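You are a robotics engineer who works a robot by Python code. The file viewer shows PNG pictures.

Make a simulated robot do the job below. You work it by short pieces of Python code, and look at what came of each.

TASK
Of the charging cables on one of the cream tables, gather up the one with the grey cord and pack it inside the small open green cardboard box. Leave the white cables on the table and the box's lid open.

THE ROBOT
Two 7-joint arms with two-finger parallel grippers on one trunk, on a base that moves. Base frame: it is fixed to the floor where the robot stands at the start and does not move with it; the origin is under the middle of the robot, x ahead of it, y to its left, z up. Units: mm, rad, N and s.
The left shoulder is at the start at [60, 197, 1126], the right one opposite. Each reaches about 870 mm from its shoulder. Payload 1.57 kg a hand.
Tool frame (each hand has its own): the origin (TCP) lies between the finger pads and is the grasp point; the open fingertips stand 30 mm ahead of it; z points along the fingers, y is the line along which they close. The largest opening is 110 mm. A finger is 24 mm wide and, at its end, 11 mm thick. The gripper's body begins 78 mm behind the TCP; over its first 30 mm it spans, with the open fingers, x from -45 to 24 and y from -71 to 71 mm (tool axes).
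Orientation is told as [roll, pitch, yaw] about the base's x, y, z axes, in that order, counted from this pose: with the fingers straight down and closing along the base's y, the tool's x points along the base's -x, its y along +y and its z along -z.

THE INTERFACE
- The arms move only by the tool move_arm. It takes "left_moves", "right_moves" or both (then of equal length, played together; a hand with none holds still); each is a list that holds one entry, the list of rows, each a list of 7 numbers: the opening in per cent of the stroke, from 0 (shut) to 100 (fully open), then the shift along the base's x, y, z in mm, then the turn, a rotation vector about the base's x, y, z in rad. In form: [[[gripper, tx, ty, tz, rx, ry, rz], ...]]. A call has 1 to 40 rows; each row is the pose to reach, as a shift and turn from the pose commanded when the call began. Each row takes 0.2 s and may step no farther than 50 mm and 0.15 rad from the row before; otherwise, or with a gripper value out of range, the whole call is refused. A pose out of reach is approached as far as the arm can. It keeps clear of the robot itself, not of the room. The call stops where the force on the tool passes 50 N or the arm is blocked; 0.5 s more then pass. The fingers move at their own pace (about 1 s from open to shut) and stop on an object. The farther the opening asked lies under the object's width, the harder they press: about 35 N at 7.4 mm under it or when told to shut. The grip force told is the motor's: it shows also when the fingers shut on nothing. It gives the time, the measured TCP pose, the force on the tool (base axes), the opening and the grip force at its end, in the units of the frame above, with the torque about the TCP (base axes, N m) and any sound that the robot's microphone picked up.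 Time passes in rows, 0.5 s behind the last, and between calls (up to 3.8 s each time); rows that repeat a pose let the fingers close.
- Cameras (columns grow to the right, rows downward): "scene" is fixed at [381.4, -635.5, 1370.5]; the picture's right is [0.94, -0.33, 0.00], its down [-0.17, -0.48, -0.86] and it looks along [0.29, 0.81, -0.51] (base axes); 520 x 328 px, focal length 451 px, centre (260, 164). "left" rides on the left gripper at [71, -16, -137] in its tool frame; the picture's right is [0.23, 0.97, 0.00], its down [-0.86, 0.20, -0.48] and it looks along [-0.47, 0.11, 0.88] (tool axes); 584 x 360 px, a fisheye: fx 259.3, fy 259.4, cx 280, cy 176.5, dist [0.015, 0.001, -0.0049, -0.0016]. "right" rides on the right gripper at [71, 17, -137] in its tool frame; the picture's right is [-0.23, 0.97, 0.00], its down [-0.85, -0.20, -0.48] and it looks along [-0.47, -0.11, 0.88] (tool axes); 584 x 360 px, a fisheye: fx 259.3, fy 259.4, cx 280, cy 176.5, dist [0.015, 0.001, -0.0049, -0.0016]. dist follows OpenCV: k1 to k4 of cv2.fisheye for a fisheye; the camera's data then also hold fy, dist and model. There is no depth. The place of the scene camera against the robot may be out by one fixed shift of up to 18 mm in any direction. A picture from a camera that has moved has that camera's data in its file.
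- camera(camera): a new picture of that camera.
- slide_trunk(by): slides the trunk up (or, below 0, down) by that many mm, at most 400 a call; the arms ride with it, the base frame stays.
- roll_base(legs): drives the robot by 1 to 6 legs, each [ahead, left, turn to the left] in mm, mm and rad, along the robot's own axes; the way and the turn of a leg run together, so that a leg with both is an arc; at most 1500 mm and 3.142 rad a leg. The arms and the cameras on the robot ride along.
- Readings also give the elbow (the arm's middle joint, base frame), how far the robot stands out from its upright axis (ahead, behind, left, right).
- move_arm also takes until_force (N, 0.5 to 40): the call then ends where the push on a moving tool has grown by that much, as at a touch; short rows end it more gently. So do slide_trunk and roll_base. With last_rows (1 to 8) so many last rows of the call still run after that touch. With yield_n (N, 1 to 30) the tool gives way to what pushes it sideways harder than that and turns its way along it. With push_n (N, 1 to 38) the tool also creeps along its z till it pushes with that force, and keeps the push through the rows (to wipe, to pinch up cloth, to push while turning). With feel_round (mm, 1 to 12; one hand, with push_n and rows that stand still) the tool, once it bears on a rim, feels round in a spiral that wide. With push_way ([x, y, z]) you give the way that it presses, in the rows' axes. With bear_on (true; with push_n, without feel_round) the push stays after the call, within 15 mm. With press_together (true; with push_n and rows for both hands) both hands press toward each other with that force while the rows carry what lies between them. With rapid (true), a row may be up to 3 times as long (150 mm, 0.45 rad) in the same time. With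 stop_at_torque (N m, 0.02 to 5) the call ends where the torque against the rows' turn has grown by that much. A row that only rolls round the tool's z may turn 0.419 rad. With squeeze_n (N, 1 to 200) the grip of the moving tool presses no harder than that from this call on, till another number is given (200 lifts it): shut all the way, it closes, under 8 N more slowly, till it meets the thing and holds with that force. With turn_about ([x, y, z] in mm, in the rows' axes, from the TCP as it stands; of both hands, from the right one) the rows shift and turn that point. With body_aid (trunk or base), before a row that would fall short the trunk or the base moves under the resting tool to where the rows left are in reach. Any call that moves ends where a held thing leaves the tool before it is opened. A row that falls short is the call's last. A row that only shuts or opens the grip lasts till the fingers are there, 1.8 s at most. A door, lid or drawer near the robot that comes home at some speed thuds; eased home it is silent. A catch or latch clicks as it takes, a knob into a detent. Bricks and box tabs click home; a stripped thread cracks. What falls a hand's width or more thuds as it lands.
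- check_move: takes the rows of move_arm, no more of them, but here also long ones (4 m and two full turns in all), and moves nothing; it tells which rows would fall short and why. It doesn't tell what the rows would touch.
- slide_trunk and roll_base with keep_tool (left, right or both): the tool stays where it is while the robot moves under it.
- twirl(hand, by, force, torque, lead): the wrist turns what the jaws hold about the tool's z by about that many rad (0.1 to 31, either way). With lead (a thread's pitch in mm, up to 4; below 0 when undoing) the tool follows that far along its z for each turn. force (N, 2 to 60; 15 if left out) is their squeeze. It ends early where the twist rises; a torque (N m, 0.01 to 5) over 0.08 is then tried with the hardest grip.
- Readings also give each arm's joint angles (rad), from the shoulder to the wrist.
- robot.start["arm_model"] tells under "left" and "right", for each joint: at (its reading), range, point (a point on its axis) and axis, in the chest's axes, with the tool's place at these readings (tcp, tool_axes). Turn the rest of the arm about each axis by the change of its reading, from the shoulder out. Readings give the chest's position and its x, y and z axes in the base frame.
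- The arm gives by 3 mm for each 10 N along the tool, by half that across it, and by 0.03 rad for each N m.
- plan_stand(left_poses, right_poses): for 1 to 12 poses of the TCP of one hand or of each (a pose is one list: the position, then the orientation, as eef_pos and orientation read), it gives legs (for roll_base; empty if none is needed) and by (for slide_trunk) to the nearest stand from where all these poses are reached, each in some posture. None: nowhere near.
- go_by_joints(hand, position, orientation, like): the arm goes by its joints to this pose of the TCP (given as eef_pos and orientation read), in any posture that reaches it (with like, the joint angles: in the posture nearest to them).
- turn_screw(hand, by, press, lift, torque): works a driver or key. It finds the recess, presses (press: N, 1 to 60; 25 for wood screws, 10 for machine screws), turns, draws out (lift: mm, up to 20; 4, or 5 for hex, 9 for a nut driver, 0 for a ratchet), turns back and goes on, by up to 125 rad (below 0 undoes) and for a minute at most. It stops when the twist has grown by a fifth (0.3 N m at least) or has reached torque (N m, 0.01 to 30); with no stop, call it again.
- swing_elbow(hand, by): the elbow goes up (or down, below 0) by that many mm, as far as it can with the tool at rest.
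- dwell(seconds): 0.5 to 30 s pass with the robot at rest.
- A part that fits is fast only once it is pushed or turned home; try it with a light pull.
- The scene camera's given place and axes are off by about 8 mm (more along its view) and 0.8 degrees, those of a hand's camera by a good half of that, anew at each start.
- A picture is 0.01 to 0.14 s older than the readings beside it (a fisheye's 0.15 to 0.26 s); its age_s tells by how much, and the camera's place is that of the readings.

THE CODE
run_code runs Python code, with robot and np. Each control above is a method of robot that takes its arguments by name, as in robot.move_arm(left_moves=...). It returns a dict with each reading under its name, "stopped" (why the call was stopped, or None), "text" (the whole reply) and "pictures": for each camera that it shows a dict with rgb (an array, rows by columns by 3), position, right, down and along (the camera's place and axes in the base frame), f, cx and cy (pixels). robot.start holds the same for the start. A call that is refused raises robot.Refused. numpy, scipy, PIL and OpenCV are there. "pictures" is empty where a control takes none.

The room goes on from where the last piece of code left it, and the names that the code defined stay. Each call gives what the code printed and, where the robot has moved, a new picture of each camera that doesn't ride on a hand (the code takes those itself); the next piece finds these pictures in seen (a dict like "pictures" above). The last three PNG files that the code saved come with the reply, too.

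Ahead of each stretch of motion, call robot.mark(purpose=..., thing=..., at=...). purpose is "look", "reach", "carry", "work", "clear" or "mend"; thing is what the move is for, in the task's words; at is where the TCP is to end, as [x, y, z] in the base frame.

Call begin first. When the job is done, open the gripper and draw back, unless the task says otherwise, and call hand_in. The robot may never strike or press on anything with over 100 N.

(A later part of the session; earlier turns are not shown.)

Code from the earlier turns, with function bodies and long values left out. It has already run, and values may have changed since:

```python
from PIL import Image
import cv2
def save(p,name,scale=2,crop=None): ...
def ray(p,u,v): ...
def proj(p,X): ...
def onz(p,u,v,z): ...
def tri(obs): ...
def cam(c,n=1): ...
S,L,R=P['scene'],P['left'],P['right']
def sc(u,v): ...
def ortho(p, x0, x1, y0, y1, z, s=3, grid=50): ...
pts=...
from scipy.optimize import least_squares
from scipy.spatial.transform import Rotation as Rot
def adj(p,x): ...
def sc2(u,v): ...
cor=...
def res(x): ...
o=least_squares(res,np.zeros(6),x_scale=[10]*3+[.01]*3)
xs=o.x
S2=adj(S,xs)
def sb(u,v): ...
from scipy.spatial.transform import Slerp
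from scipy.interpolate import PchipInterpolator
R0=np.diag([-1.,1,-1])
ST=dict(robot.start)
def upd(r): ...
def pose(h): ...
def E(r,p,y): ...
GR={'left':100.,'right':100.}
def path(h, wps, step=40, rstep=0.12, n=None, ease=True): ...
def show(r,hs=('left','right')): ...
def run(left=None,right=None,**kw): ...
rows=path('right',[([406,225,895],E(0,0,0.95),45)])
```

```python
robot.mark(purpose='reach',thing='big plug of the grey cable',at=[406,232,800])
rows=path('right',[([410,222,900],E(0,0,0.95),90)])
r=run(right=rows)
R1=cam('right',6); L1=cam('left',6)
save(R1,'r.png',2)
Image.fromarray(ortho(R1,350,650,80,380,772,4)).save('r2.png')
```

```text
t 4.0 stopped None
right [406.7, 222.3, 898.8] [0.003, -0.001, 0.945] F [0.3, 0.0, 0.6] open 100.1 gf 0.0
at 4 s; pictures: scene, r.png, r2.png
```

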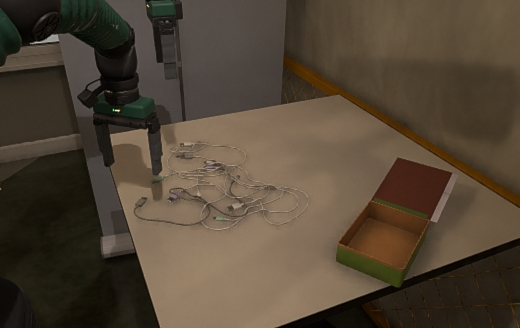

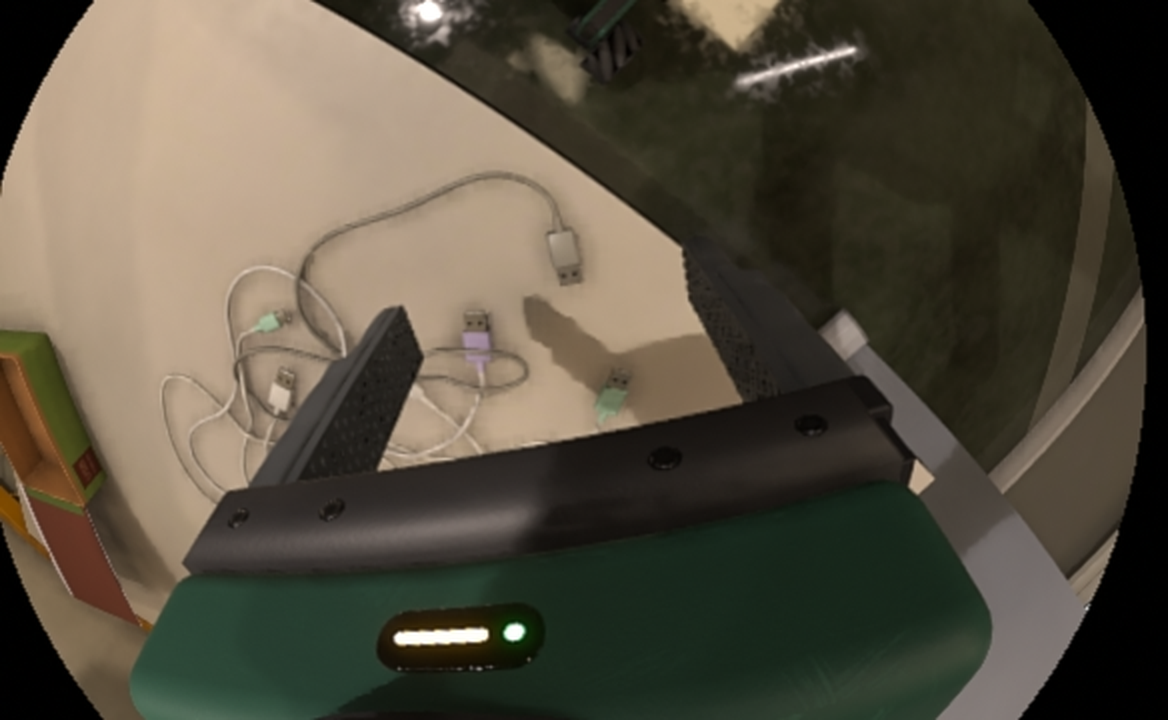

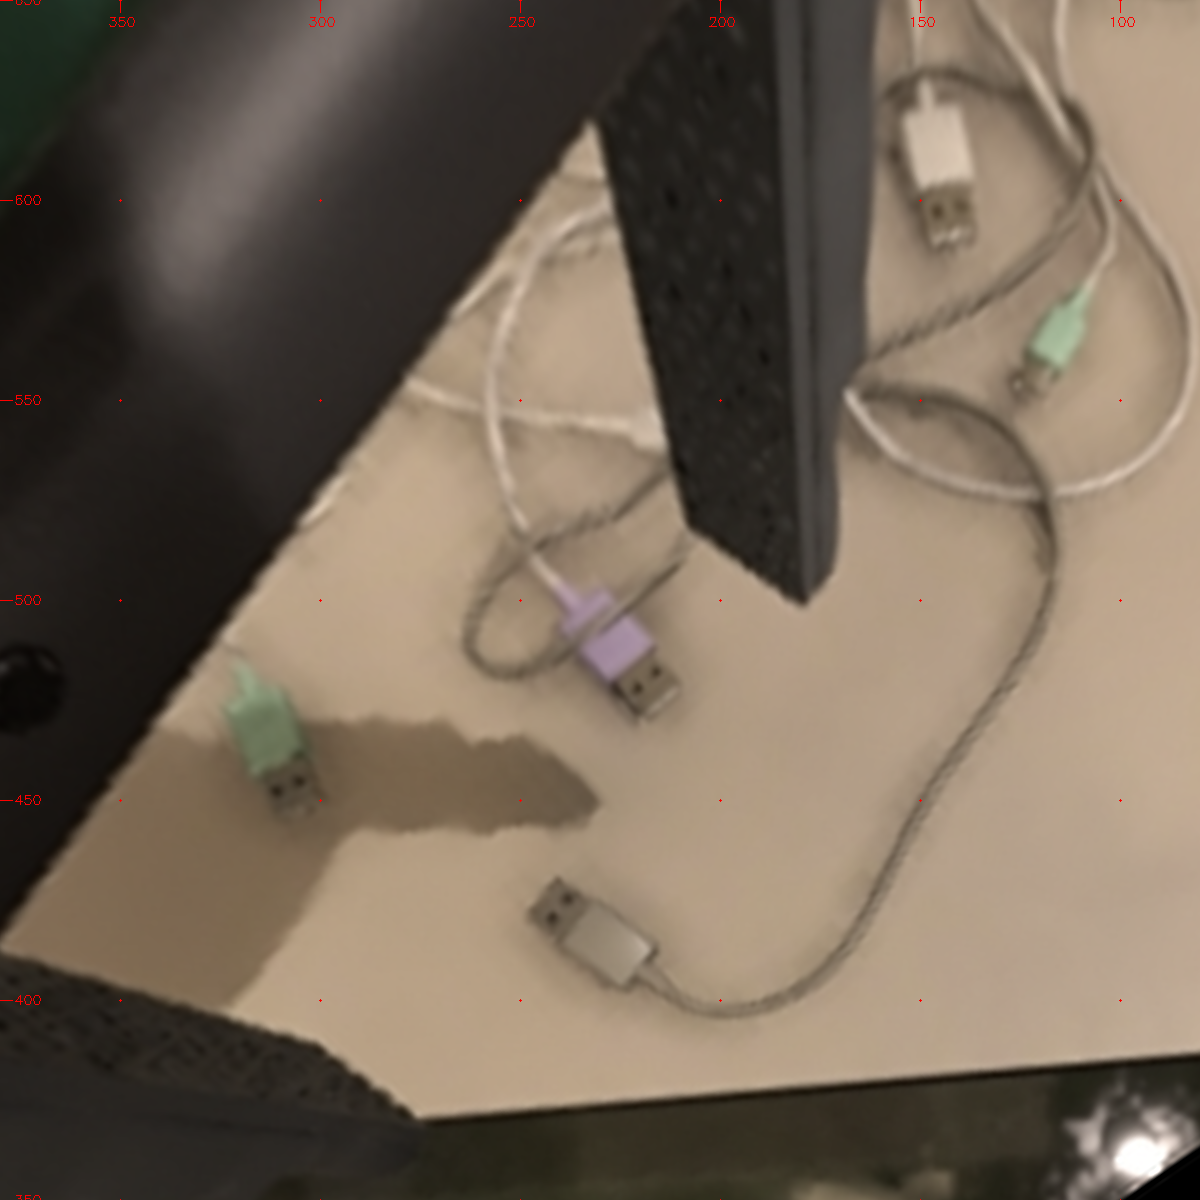

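```python
def toolR(h): return pose(h)[1].as_matrix()@R0
r=robot.camera(camera='right'); print(r['text'][:600])
p,_=pose('right'); Rt=toolR('right')
print(Rt.T@(R1['position']-p))
im=cv2.resize(R1['rgb'],None,fx=5,fy=5,interpolation=cv2.INTER_LANCZOS4)
im=(255*(im/255.)**0.6).astype(np.uint8)
for sx in (-12,12):
  for sy in (-50,50,-61,61):
    for z in (30,0):
      u=(proj(R1,p+Rt@np.array([sx,sy,z]))+.5)*5
      cv2.circle(im,(int(u[0]),int(u[1])),2,(255,0,0),-1)
Image.fromarray(im[450:1150,750:2050]).save('r.png')
save(L1,'l.png',2)
```

```text
taken
[  70.5   14.2 -139.9]
at 4 s; pictures: r.png, l.png
```

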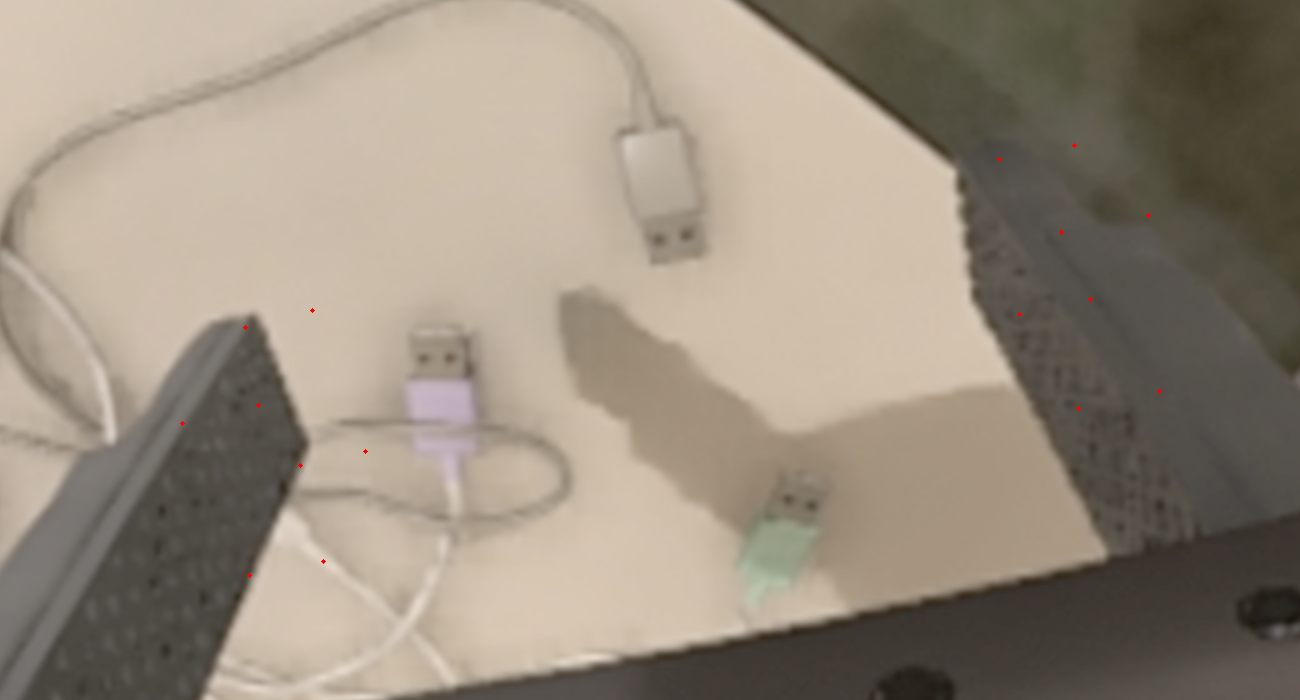

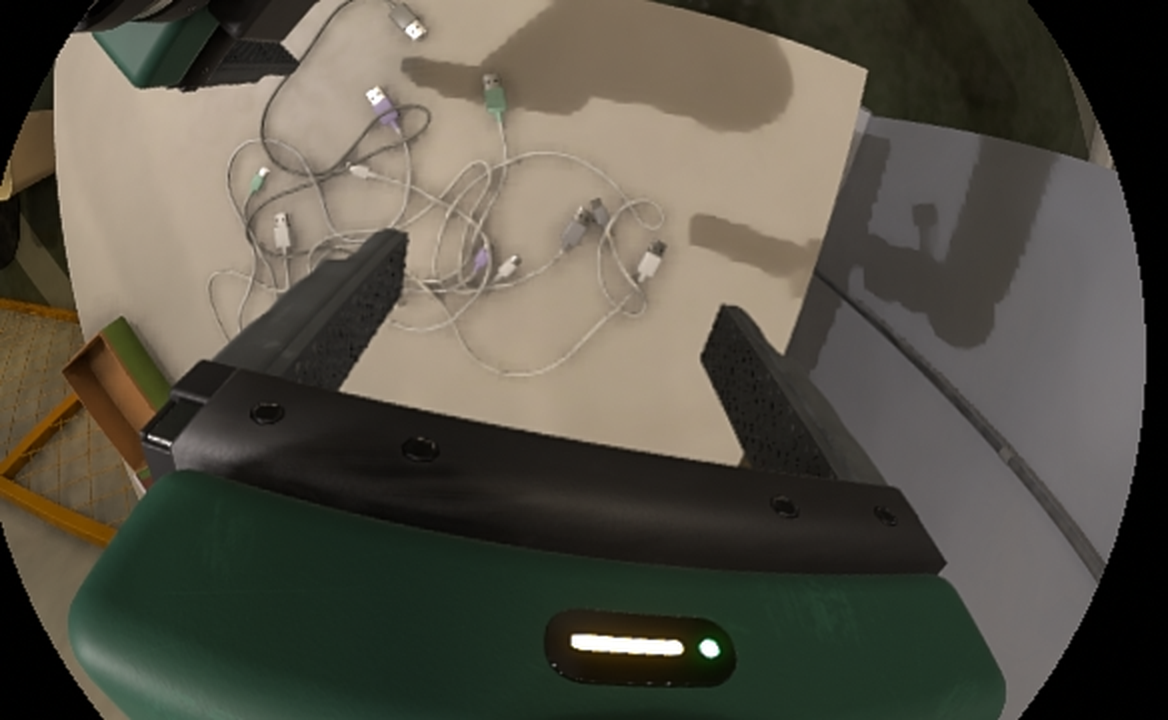

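```python
MOUNT={}
for h,pp in (('left',L),('right',R)):
    p=np.array(robot.start[h+'_eef_pos']); Rt=Rot.from_euler('xyz',robot.start[h+'_orientation']).as_matrix()@R0
    C=np.stack([pp['right'],pp['down'],pp['along']],1)
    MOUNT[h]=(Rt.T@(pp['position']-p),Rt.T@C); print(h,MOUNT[h][0])
def tcp_from(h,pp):
    C=np.stack([pp['right'],pp['down'],pp['along']],1)
    Rt=Rot.from_matrix(C@MOUNT[h][1].T).as_matrix()
    return pp['position']-Rt@MOUNT[h][0],Rt
print(tcp_from('right',R1)[0])
def adjh(h,pp,x):
    _,Rt=tcp_from(h,pp)
    return adj(pp,np.concatenate([Rt@x[:3],Rt@x[3:6]]))
def o3(pp,c,r): return proj(pp,[750-r/3,400-c/3,772])
def o4(pp,c,r): return proj(pp,[650-r/4,380-c/4,772])
def os(c,r): return proj(S2,[850-r/2.6,400-c/2.6,772])
def lb(u,v): return np.array([15+(u+.5)/8-.5,145+(v+.5)/8-.5])
def h2(u,v): return np.array([(u+.5)/2-.5,(v+.5)/2-.5])
OBS={'gm':[('L',o3(L,470,1006)),('R',o3(R,469,1003)),('R1',o4(R1,559,908)),('S',os(396,1128))],
'gb':[('L',o3(L,507,1038)),('R',o3(R,506,1035)),('R1',o4(R1,608,942)),('S',os(428,1152))],
'pm':[('L',o3(L,540,838)),('R',o3(R,536,832)),('R1',o4(R1,645,687)),('S',os(461,982))],
'grm':[('L',o3(L,268,912)),('R',o3(R,268,912)),('R1',o4(R1,291,790)),('S',os(226,1047))],
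'grb':[('L',o3(L,250,868)),('R',o3(R,250,868)),('R1',o4(R1,265,737)),('S',os(208,1008))],
'wm':[('L',o3(L,771,484)),('R1',o4(R1,946,215)),('S',os(665,674))],
'sg':[('L',o3(L,853,575)),('R1',o4(R1,1057,335)),('S',os(738,760))],
'Ab':[('L',lb(370,103)),('S',np.array(sb(78,808))),('R1',h2(47,332))],
'At':[('L',lb(280,167)),('S',np.array(sb(92,688)))],
'Bt':[('L',lb(127,325)),('S',np.array(sb(545,880)))],
'Ct':[('L',lb(422,735)),('S',np.array(sb(732,525)))],
'Dt':[('R1',h2(87,503)),('S',np.array(sb(322,390)))],
}
def f5(u,v): return np.array([(750+u)/5-.5,(450+v)/5-.5])
FT=[('R1','right',50.05,[f5(253,315),f5(310,440),f5(955,168),f5(973,297)]),
    ('L','left',55.05,[h2(408,234),h2(407,282),h2(724,305),h2(700,356)])]
names=list(OBS); V0={'L':L,'R':R,'R1':R1,'S':S2}
X0=np.array([tri([(V0[v],*u) for v,u in OBS[n]])[0] for n in names])
def views(x): return {'L':adjh('left',L,x[0:6]),'R':adjh('right',R,x[6:12]),'R1':adjh('right',R1,x[6:12]),'S':adj(S,x[12:18])}
def res(x):
    V=views(x); X=x[19:].reshape(-1,3); out=[]
    for n,Xi in zip(names,X):
        for v,u in OBS[n]: out+=list((proj(V[v],Xi)-u)/0.5)
    w=x[18]
    for v,h,g,us in FT:
        p,Rt=tcp_from(h,V0[v])
        for q,u in zip([(w,-g,30),(-w,-g,30),(w,g,30),(-w,g,30)],us): out+=list((proj(V[v],p+Rt@np.array(q))-u)/1.0)
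    sig=np.array(([3]*3+[.005]*3)*2+[10]*3+[.01]*3)
    return np.concatenate([out,x[:18]/sig])
o=least_squares(res,np.concatenate([np.zeros(12),xs,[11],X0.ravel()]),x_scale='jac'); CAL=o.x
print(CAL[:3],CAL[3:6]*1e3,CAL[6:9],CAL[9:12]*1e3,CAL[12:15],CAL[15:18]*1e3,CAL[18]); print(np.sqrt(np.mean(o.fun**2)),o.fun)
for n,X in zip(names,CAL[19:].reshape(-1,3)): print(n,X)
```

```text
left [  72.3  -16.7 -136.9]
right [  70.3   18.4 -138. ]
[409.5 219.4 900.5]
[-8.4 -0.8  2.4] [-4.6  2.8 -6.7] [-1.7  4.5  1.3] [ 4.  -6.5  7.8] [ 7.  -1.5 -7.3] [-6.9  4.5 -5.4] 9.99725412282766
0.8308580371306894 [-0.2 -0.4  0.1  0.4  0.3  0.   0.5  0.3 -0.6  0.8  0.3  1.8  1.3 -1.1
  0.2  0.1  0.7 -0.1 -0.2 -0.7 -0.8  0.1 -0.1 -0.5  0.2 -0.2 -0.1  0.1
 -0.2  0.1 -0.1 -0.1  0.7 -0.5  0.1 -0.5 -1.2  0.6 -0.7  0.4  0.2  0.7
 -0.1 -0.5 -0.4 -0.3 -0.  -0.5  0.3 -0.6  1.3 -1.1 -0.2  0.3 -0.4  0.6
 -0.   0.4 -0.2  1.1 -0.7  0.6  0.3 -1.2  0.6 -0.6  0.2 -0.6  0.3 -0.4
 -0.3  0.9 -0.3  1.   1.6  1.3 -0.5 -0.2 -0.5 -0.9 -0.2 -0.3  1.2  0.
 -1.7  3.2 -1.4 -0.6  1.1 -1.9 -2.8 -0.3  0.8 -0.9  0.6 -1.3 -0.6  1.5
  0.4  0.8 -1.3  1.6  0.7 -0.1 -0.7 -0.7  0.4 -0.5]
gm [422.6 244.6 771.4]
gb [413.1 232.3 771.9]
pm [478.6 222.4 770.8]
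grm [453.4 312.  770.3]
grb [467.7 318.4 770.1]
wm [597.6 145.8 769.4]
sg [566.4 118.4 769.7]
Ab [739.8 -79.4 765.7]
At [740.  -78.9 807.7]
Bt [ 814.  -178.1  806.2]
Ct [944.8 -78.9 809.2]
Dt [871.6  20.  806. ]
at 4 s; pictures: none, as the robot has not moved
```

```python
np.set_printoptions(precision=2,suppress=True)
def pose(h):
    pp=robot.camera(camera=h)['pictures'][h]
    p,Rt=tcp_from(h,pp); return p,Rot.from_matrix(Rt@R0)
def ccam(c,n=4):
    pp=cam(c,n)
    if c=='scene': return adj(pp,CAL[12:18])
    return adjh(c,pp,CAL[0:6] if c=='left' else CAL[6:12])
r=run(right=path('right',[([413,232,806],E(0,0,0.93),38)],step=30))
r=run(right=[[38,0,0,-3*i,0,0,0] for i in range(1,8)],until_force=2.5)
print(pose('right')[0])
R2=ccam('right'); save(R2,'r.png',2)
```

```text
t 5.6 stopped None
right [411.5, 235.0, 806.0] [-0.003, 0.003, 0.941] F [0.7, 0.7, 0.0] open 41.4 gf 0.0
t 6.9 stopped stopped in row 4 (right hand): the force on the tool changed by as much as was asked; the commanded pose now lies on the row's line, as far along as the tool got
right [409.5, 235.5, 800.5] [-0.003, 0.003, 0.941] F [0.0, 0.8, 1.1] open 41.4 gf 0.1
[412.71 234.89 799.05]
at 7 s; pictures: scene, r.png
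```

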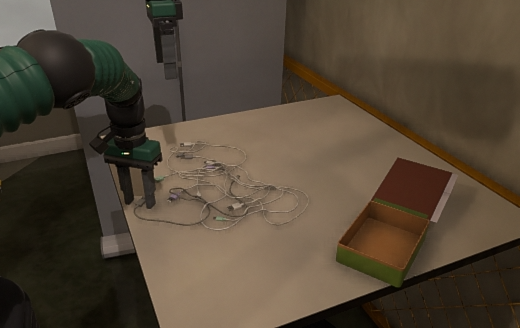

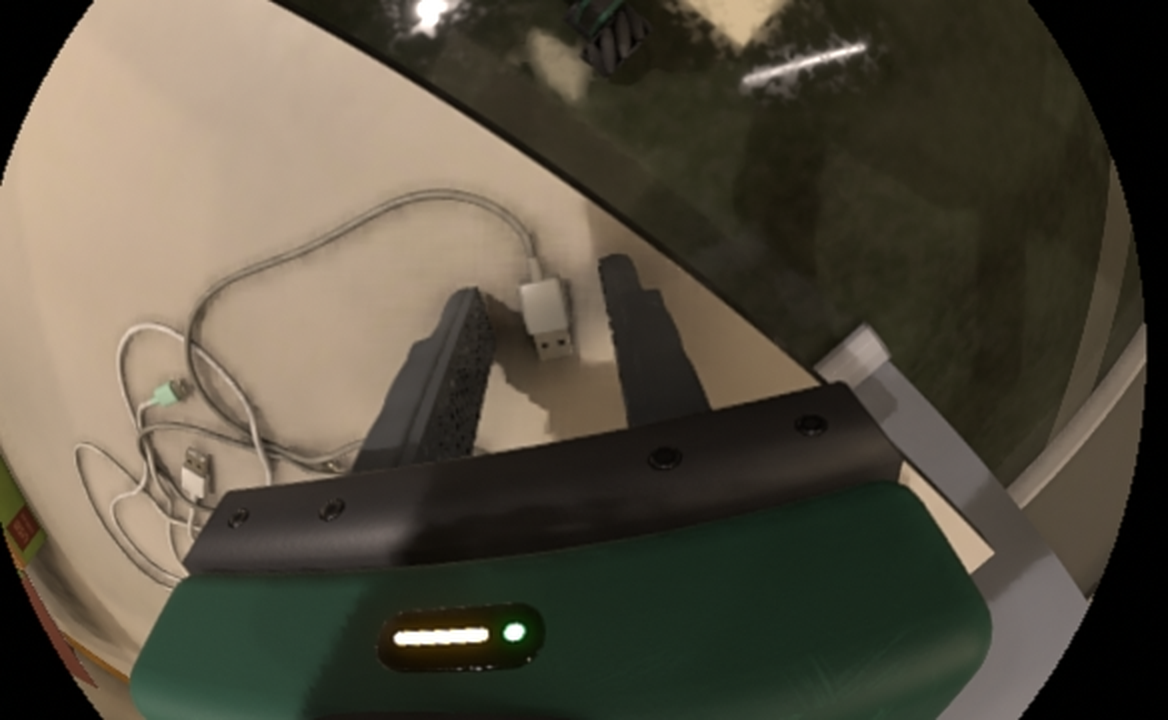

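```python
r=run(right=[[0,0,0,0.7,0,0,0]]*4,squeeze_n=25)
R2=ccam('right'); save(R2,'r.png',2)
print(r['text'])
L2=ccam('left',6)
Image.fromarray(ortho(L2,380,720,60,380,771,3.5)).save('l.png')
```

```text
t 8.9 stopped None
right [412.1, 234.7, 801.9] [-0.003, 0.0, 0.939] F [-1.4, -0.1, 1.5] open 14.6 gf 21.2
time_s: 8.9
left_eef_pos: [515.9, 380.8, 1048.4]
left_orientation: [-0.002, 0.002, 0.0]
left_force: [-0.7, 0.0, 0.7]
left_mean force: [-0.39, 0.12, 0.2]
left_wrist_torque: [0.0, 0.01, -0.03]
left_opening: 110.1
left_gripper_force: 0.0
left_joint angles: [0.363, 0.534, -0.026, 1.412, 0.014, 1.196, -0.391]
left_elbow: [235.0, 265.9, 1372.6]
right_eef_pos: [412.1, 234.7, 801.9]
right_orientation: [-0.003, 0.0, 0.939]
right_force: [-1.4, -0.1, 1.5]
right_mean force: [-0.9, -0.46, 1.28]
right_wrist_torque: [-0.01, 0.02, -0.01]
right_opening: 14.6
right_gripper_force: 21.2
right_joint angles: [-0.459, 1.339, 0.876, 1.143, -1.018, 1.079, 0.438]
right_elbow: [324.4, -41.2, 1175.6]
right joints allow a turn about the tool's z of: [0.0, -3.491]
trunk travel left (down, up): [-621.0, 369.0]
robot x, y, heading: [-0.6, -0.6, 0.002]
stands out: [565.0, 290.0, 452.0, 285.0]
chest position: [2.8, 2.4, 1124.3]
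chest axes: [[1.0, 0.0, -0.0022], [0.0, 1.0, -0.002], [0.0022, 0.002, 1.0]]
at 9 s; pictures: scene, r.png, l.png
```

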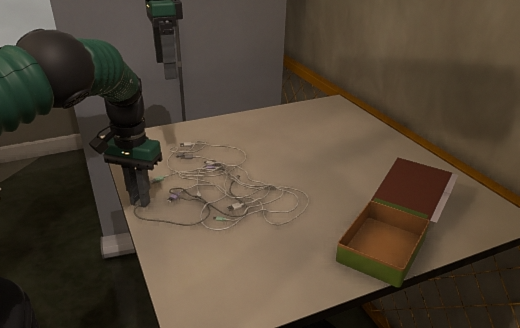

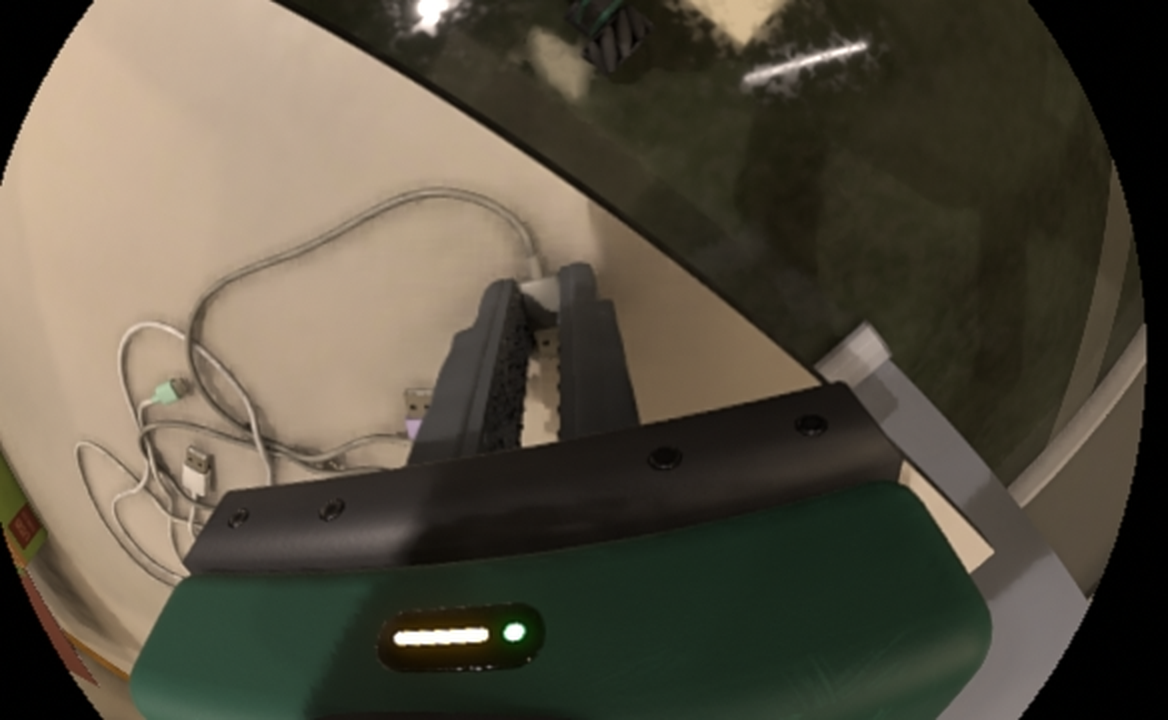

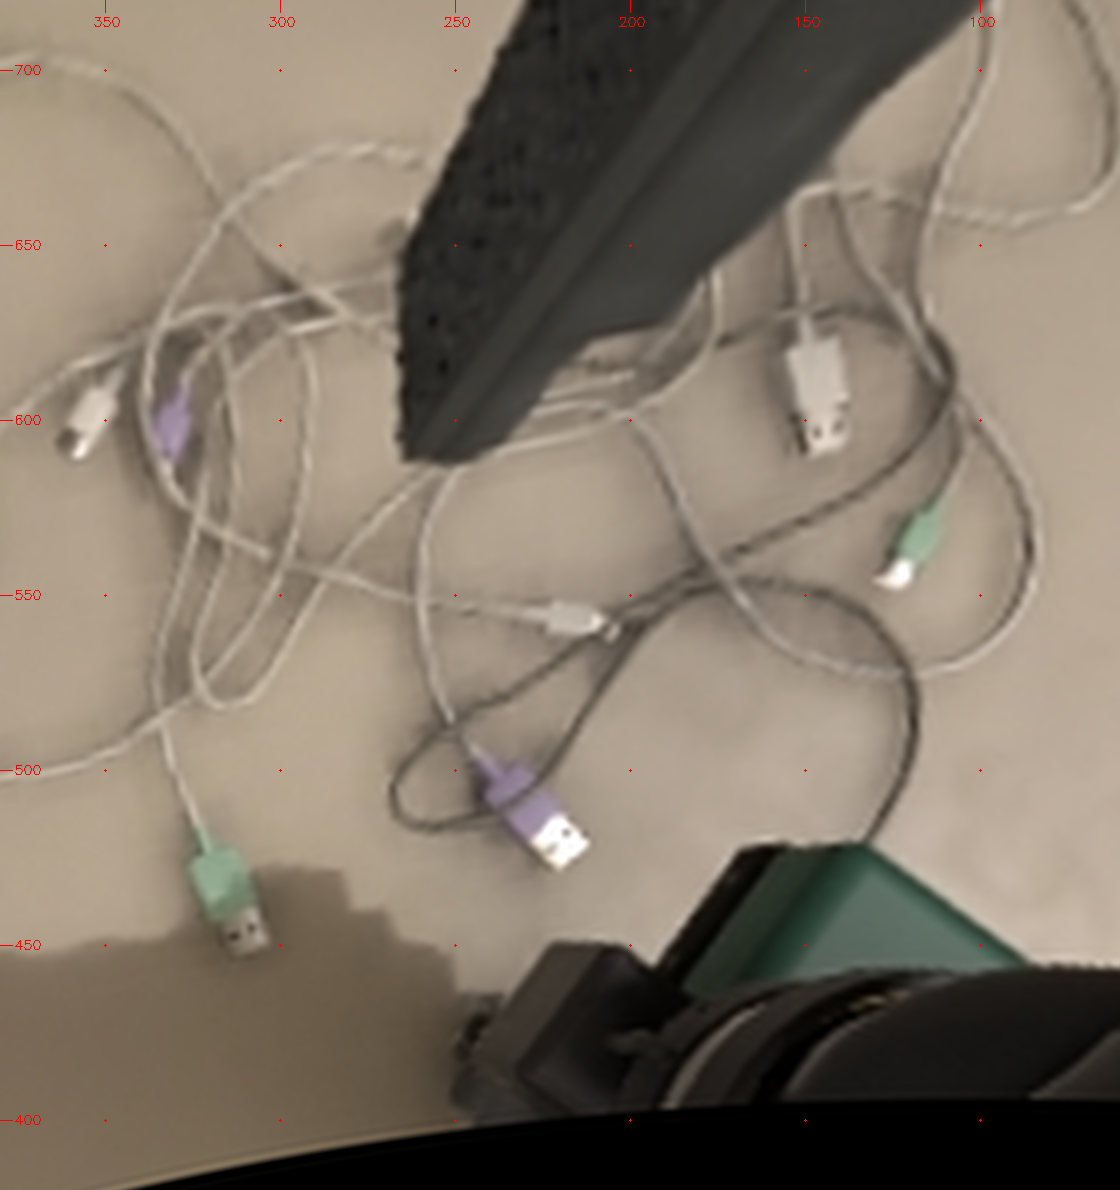

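```python
robot.mark(purpose='reach',thing='white cord to hold down, while taking up the slack of the grey cable',at=[546,261,805])
n=12
rr=path('right',[([420,190,835],None,0),([480,10,850],E(0,0,0.94),0)],n=n)
ll=path('left',[([535,340,960],E(0,0,0.25),50),([546,261,830],E(0,0,0.55),0)],n=n)
print(robot.check_move(left_moves=[ll],right_moves=[rr])['text'])
r=run(left=ll,right=rr)
L3=ccam('left',6); R3=ccam('right',4)
save(L3,'l.png',2); save(R3,'r.png',2)
Image.fromarray(ortho(L3,420,720,30,360,772,3.5)).save('l2.png')
```

```text
every row is in reach
t 12.4 stopped None
left [543.5, 261.6, 831.2] [0.0, 0.002, 0.546] F [0.4, -0.3, -0.4] open 0.0 gf 27.4
right [478.3, 9.1, 850.6] [-0.003, 0.0, 0.939] F [-0.7, 1.0, 0.6] open 14.6 gf 20.5
at 12 s; pictures: scene, l.png, r.png, l2.png
```

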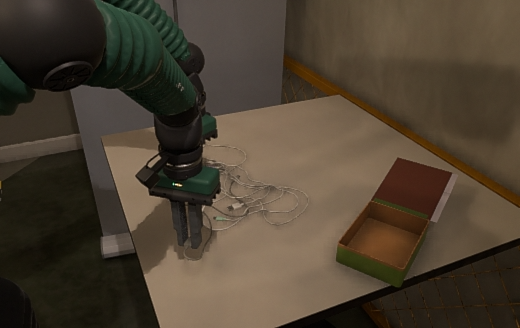

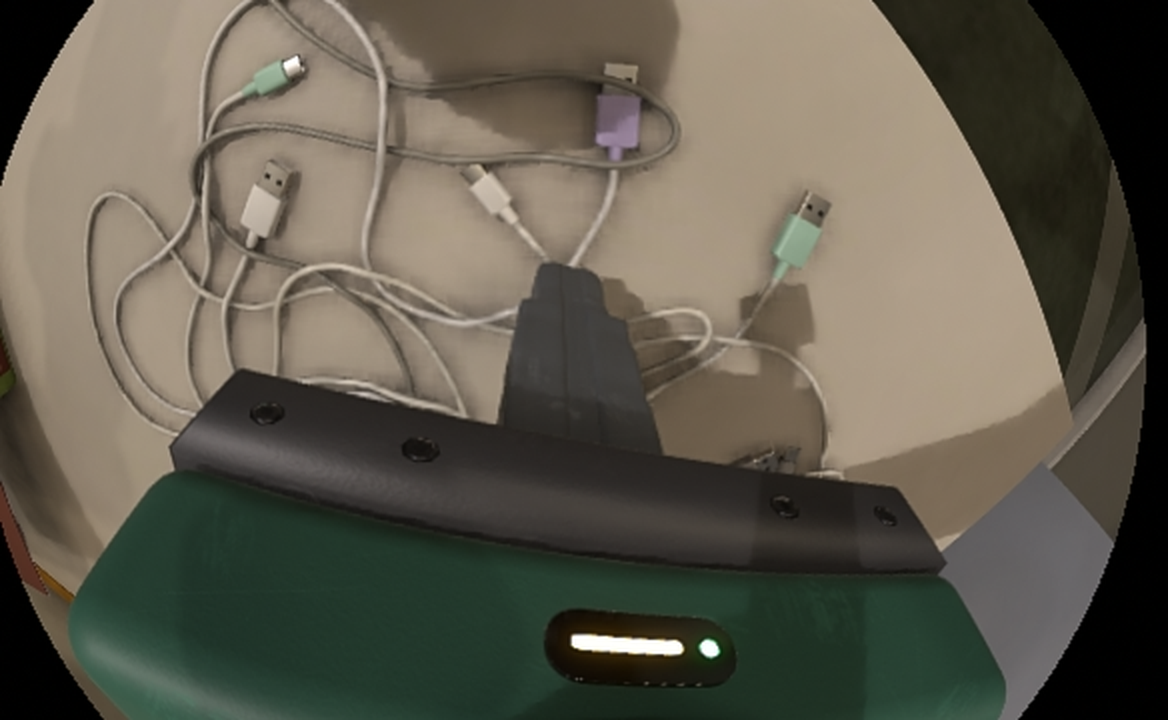

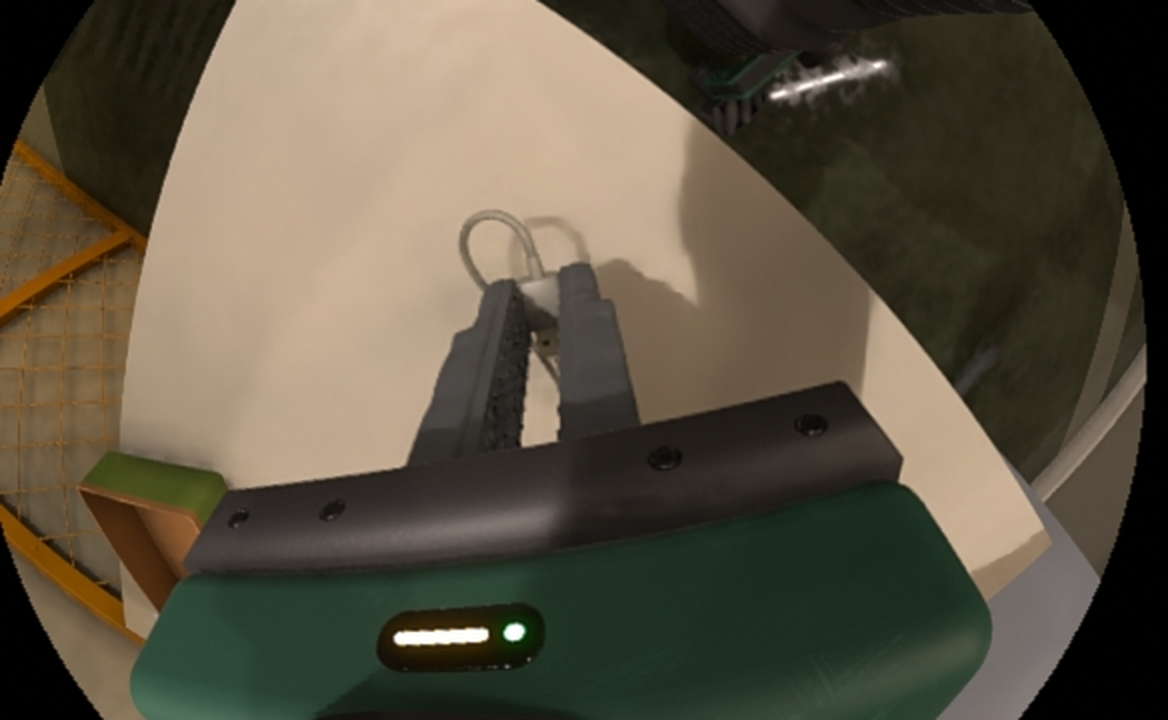

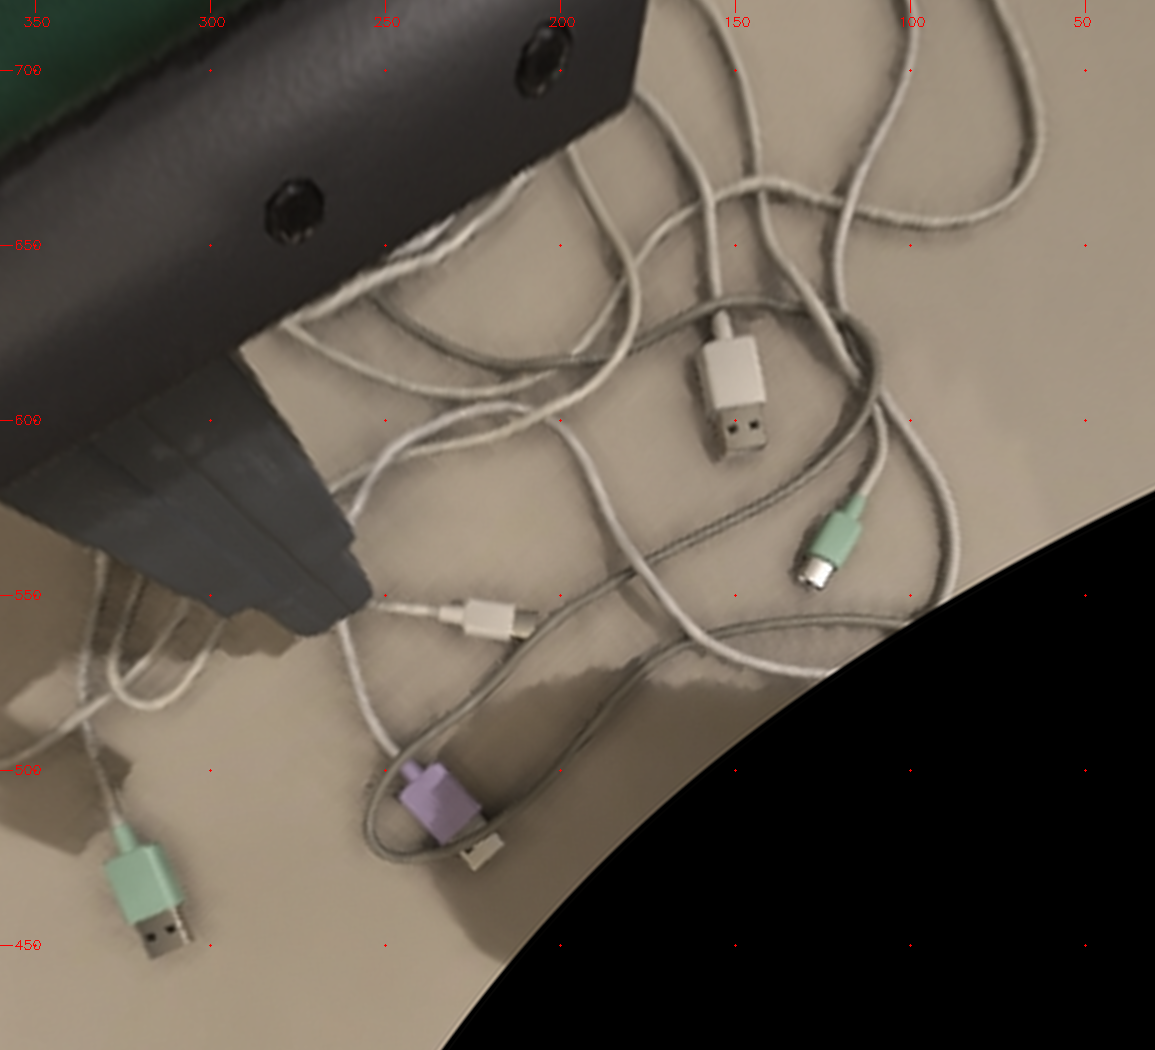

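```python
robot.mark(purpose='work',thing='hold the white cables down',at=[589,244,805])
r=run(left=path('left',[([589,244,818],None,0)],step=20))
r=run(left=[[0,0,0,-3*i,0,0,0] for i in range(1,8)],until_force=3.5)
print(pose('left')[0])
L3=ccam('left',4)
save(L3,'l.png',2)
Image.fromarray(ortho(L3,420,720,30,360,772,3.5)).save('l2.png')
```

```text
t 13.7 stopped None
left [588.4, 243.1, 818.2] [0.002, 0.004, 0.546] F [0.8, -0.9, 0.6] open 0.0 gf 27.4
t 15.5 stopped stopped in row 6 (left hand): the force on the tool changed by as much as was asked; the commanded pose now lies on the row's line, as far along as the tool got
left [587.1, 243.9, 806.9] [0.0, 0.0, 0.546] F [0.5, -0.9, 0.6] open 0.0 gf 26.5
[589.2  242.89 805.94]
at 15 s; pictures: scene, l.png, l2.png
```

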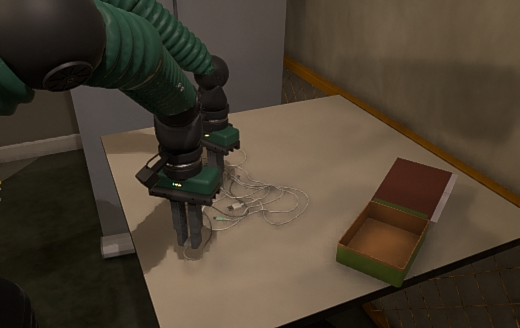

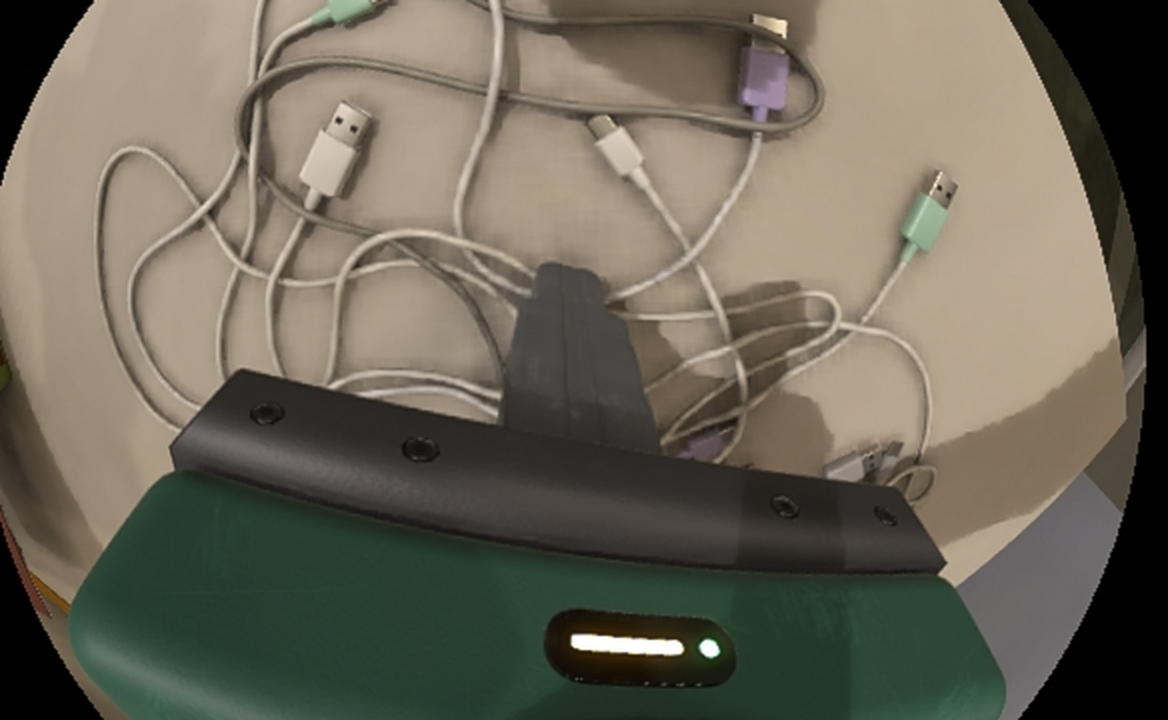

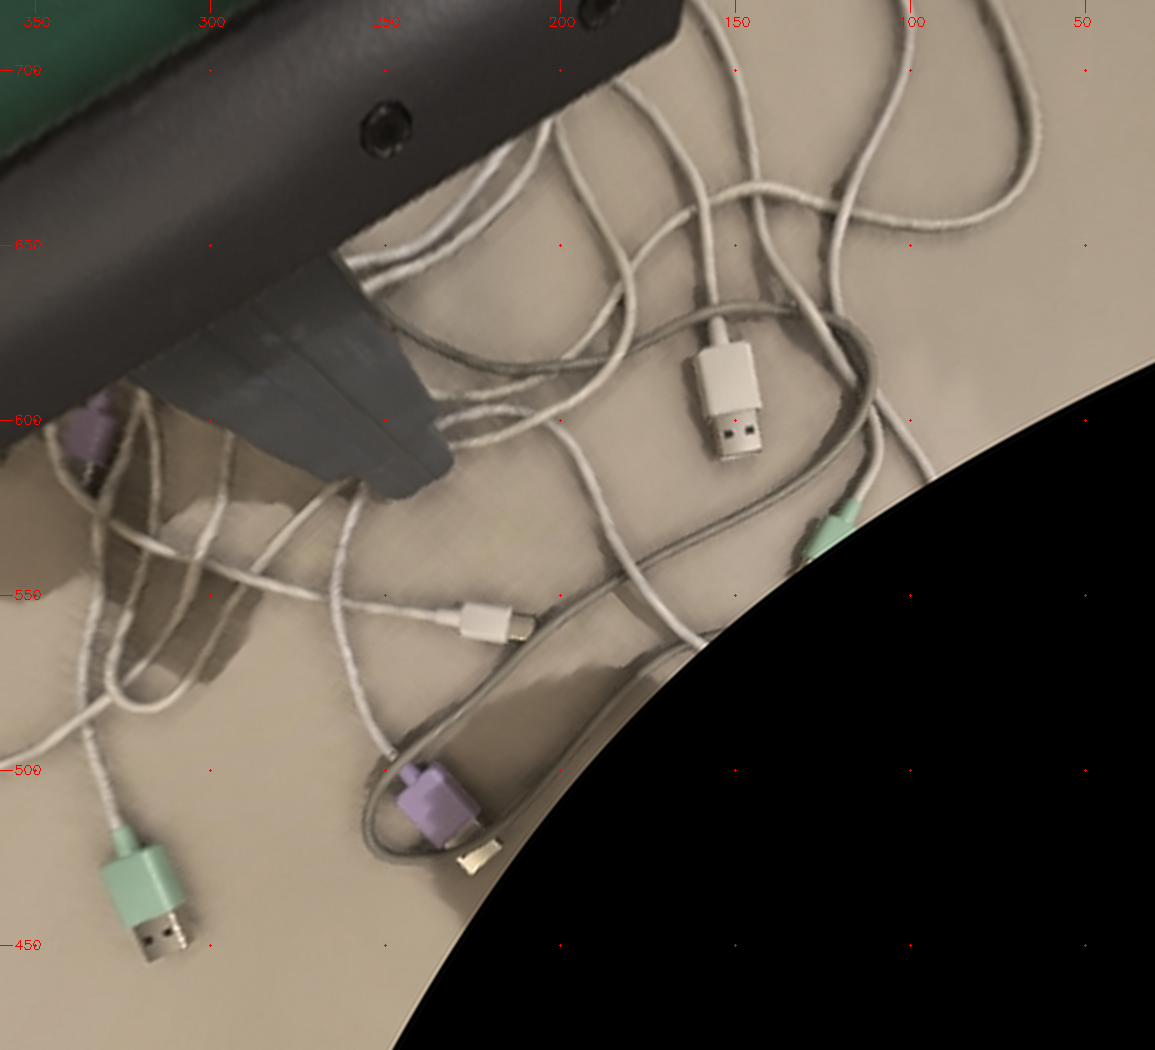

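```python
robot.mark(purpose='work',thing='draw the grey cable out from among the white cables',at=[520,-330,1150])
n=9
rr=path('right',[([510,-125,875],E(0,-0.45,0.94),0)],n=n)
ll=[[0,0,0,-1.0,0,0,0]]*n
print(robot.check_move(right_moves=[rr])['text'])
r=run(left=ll,right=rr)
def look():
    global LL,RR,SS
    LL=ccam('left',3); RR=ccam('right',3); SS=ccam('scene',4)
    save(LL,'l.png',2); save(RR,'r.png',2); save(SS,'s.png',2.5)
look()
```

```text
every row is in reach
t 18.3 stopped None
left [587.8, 242.4, 805.1] [0.002, 0.002, 0.546] F [-0.6, 0.8, 2.6] open 0.0 gf 26.8
right [509.3, -122.8, 874.4] [0.004, -0.452, 0.938] F [-0.2, -0.4, -0.1] open 14.5 gf 20.7
at 18 s; pictures: scene, l.png, r.png, s.png
```

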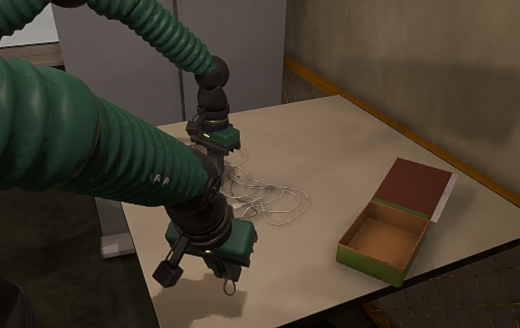

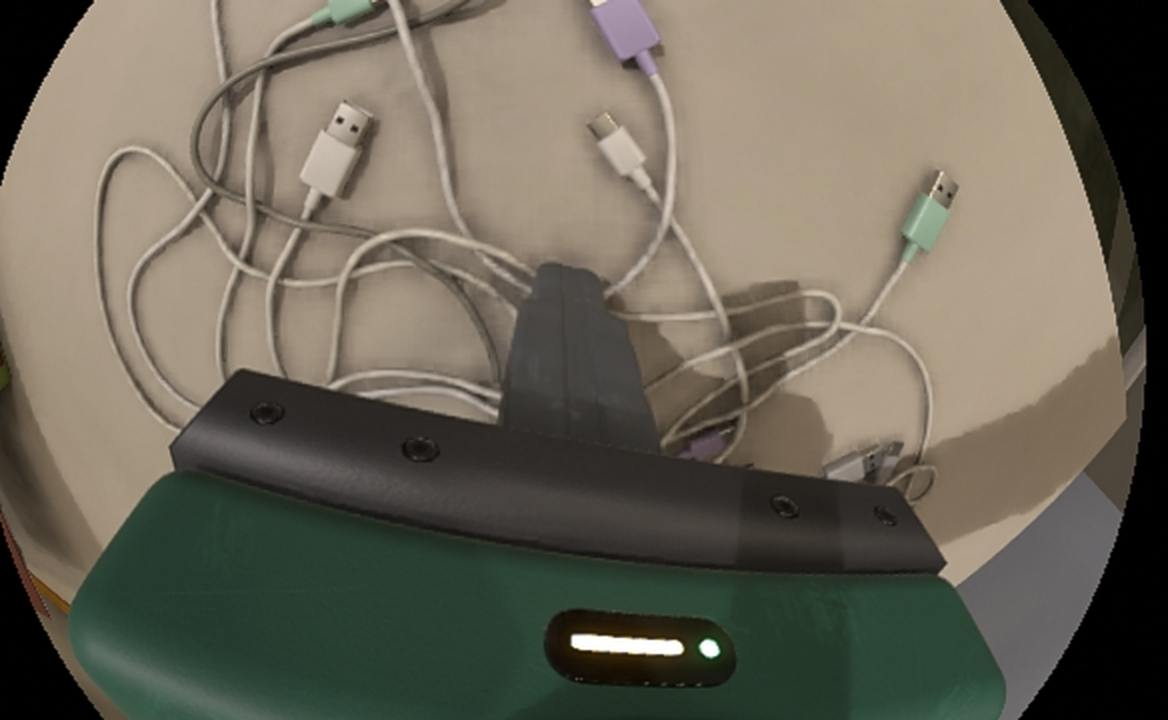

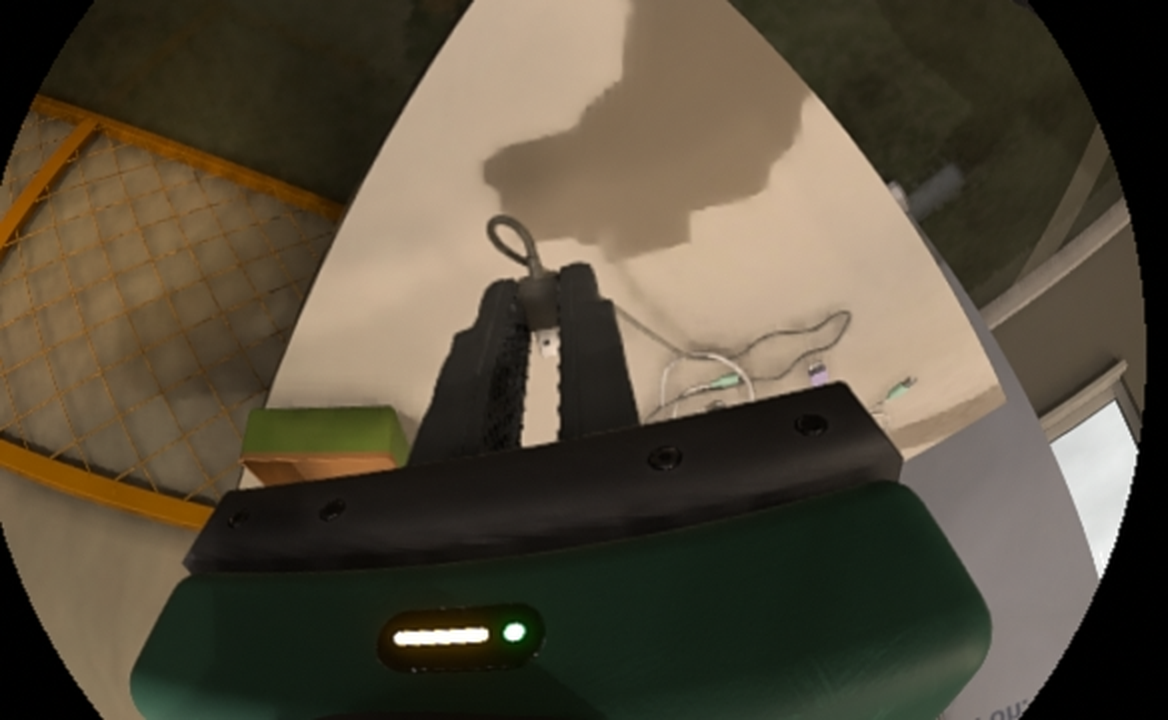

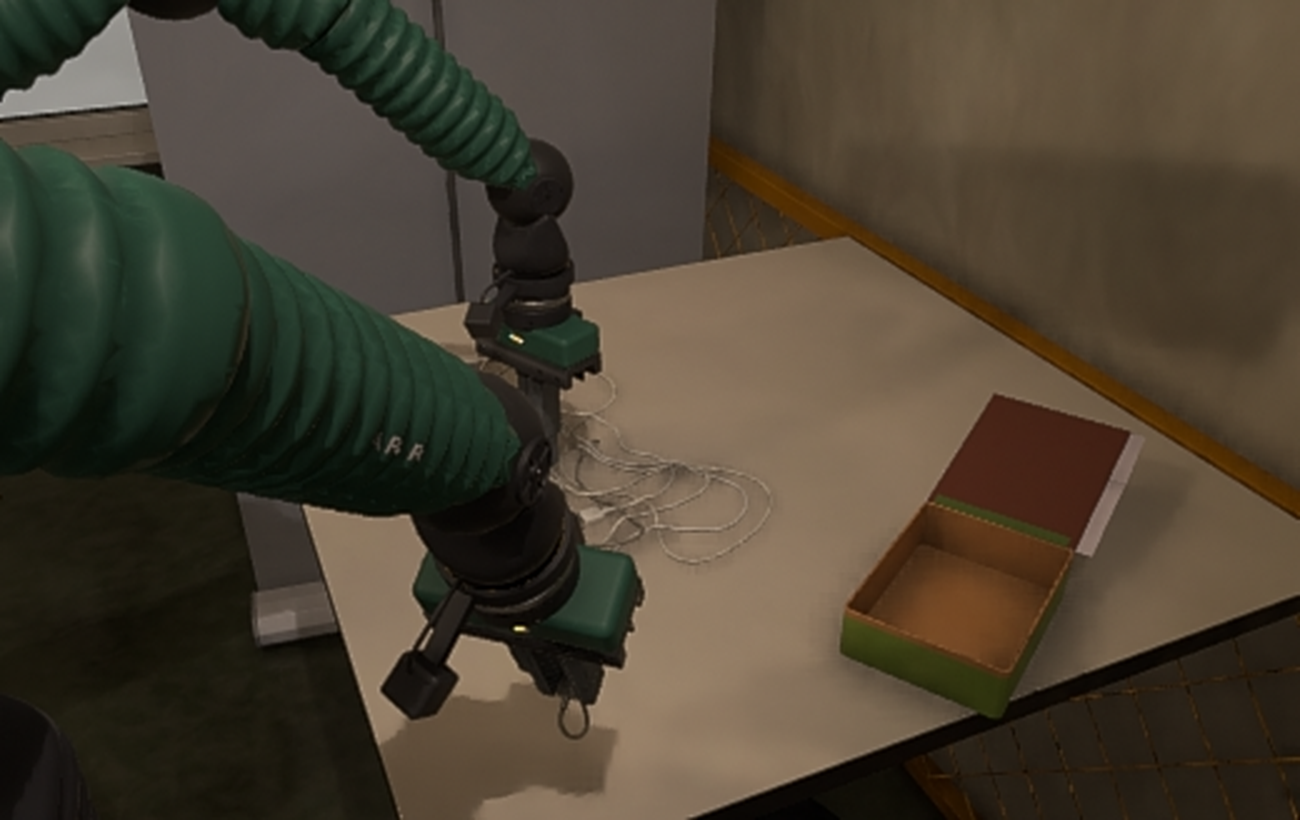

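```python
save(RR,'r.png',8,(300,135,460,220))
Image.fromarray(ortho(RR,400,680,-20,330,772,3)).save('r2.png')
Image.fromarray(ortho(LL,420,720,30,360,772,3.5)).save('l2.png')
print(ST['right_joint angles'],ST['right_elbow'])
```

```text
[0.845, 0.986, 1.023, 2.04, -1.114, 0.429, -0.106] [261.2, -376.4, 1280.1]
at 18 s; pictures: r.png, r2.png, l2.png
```

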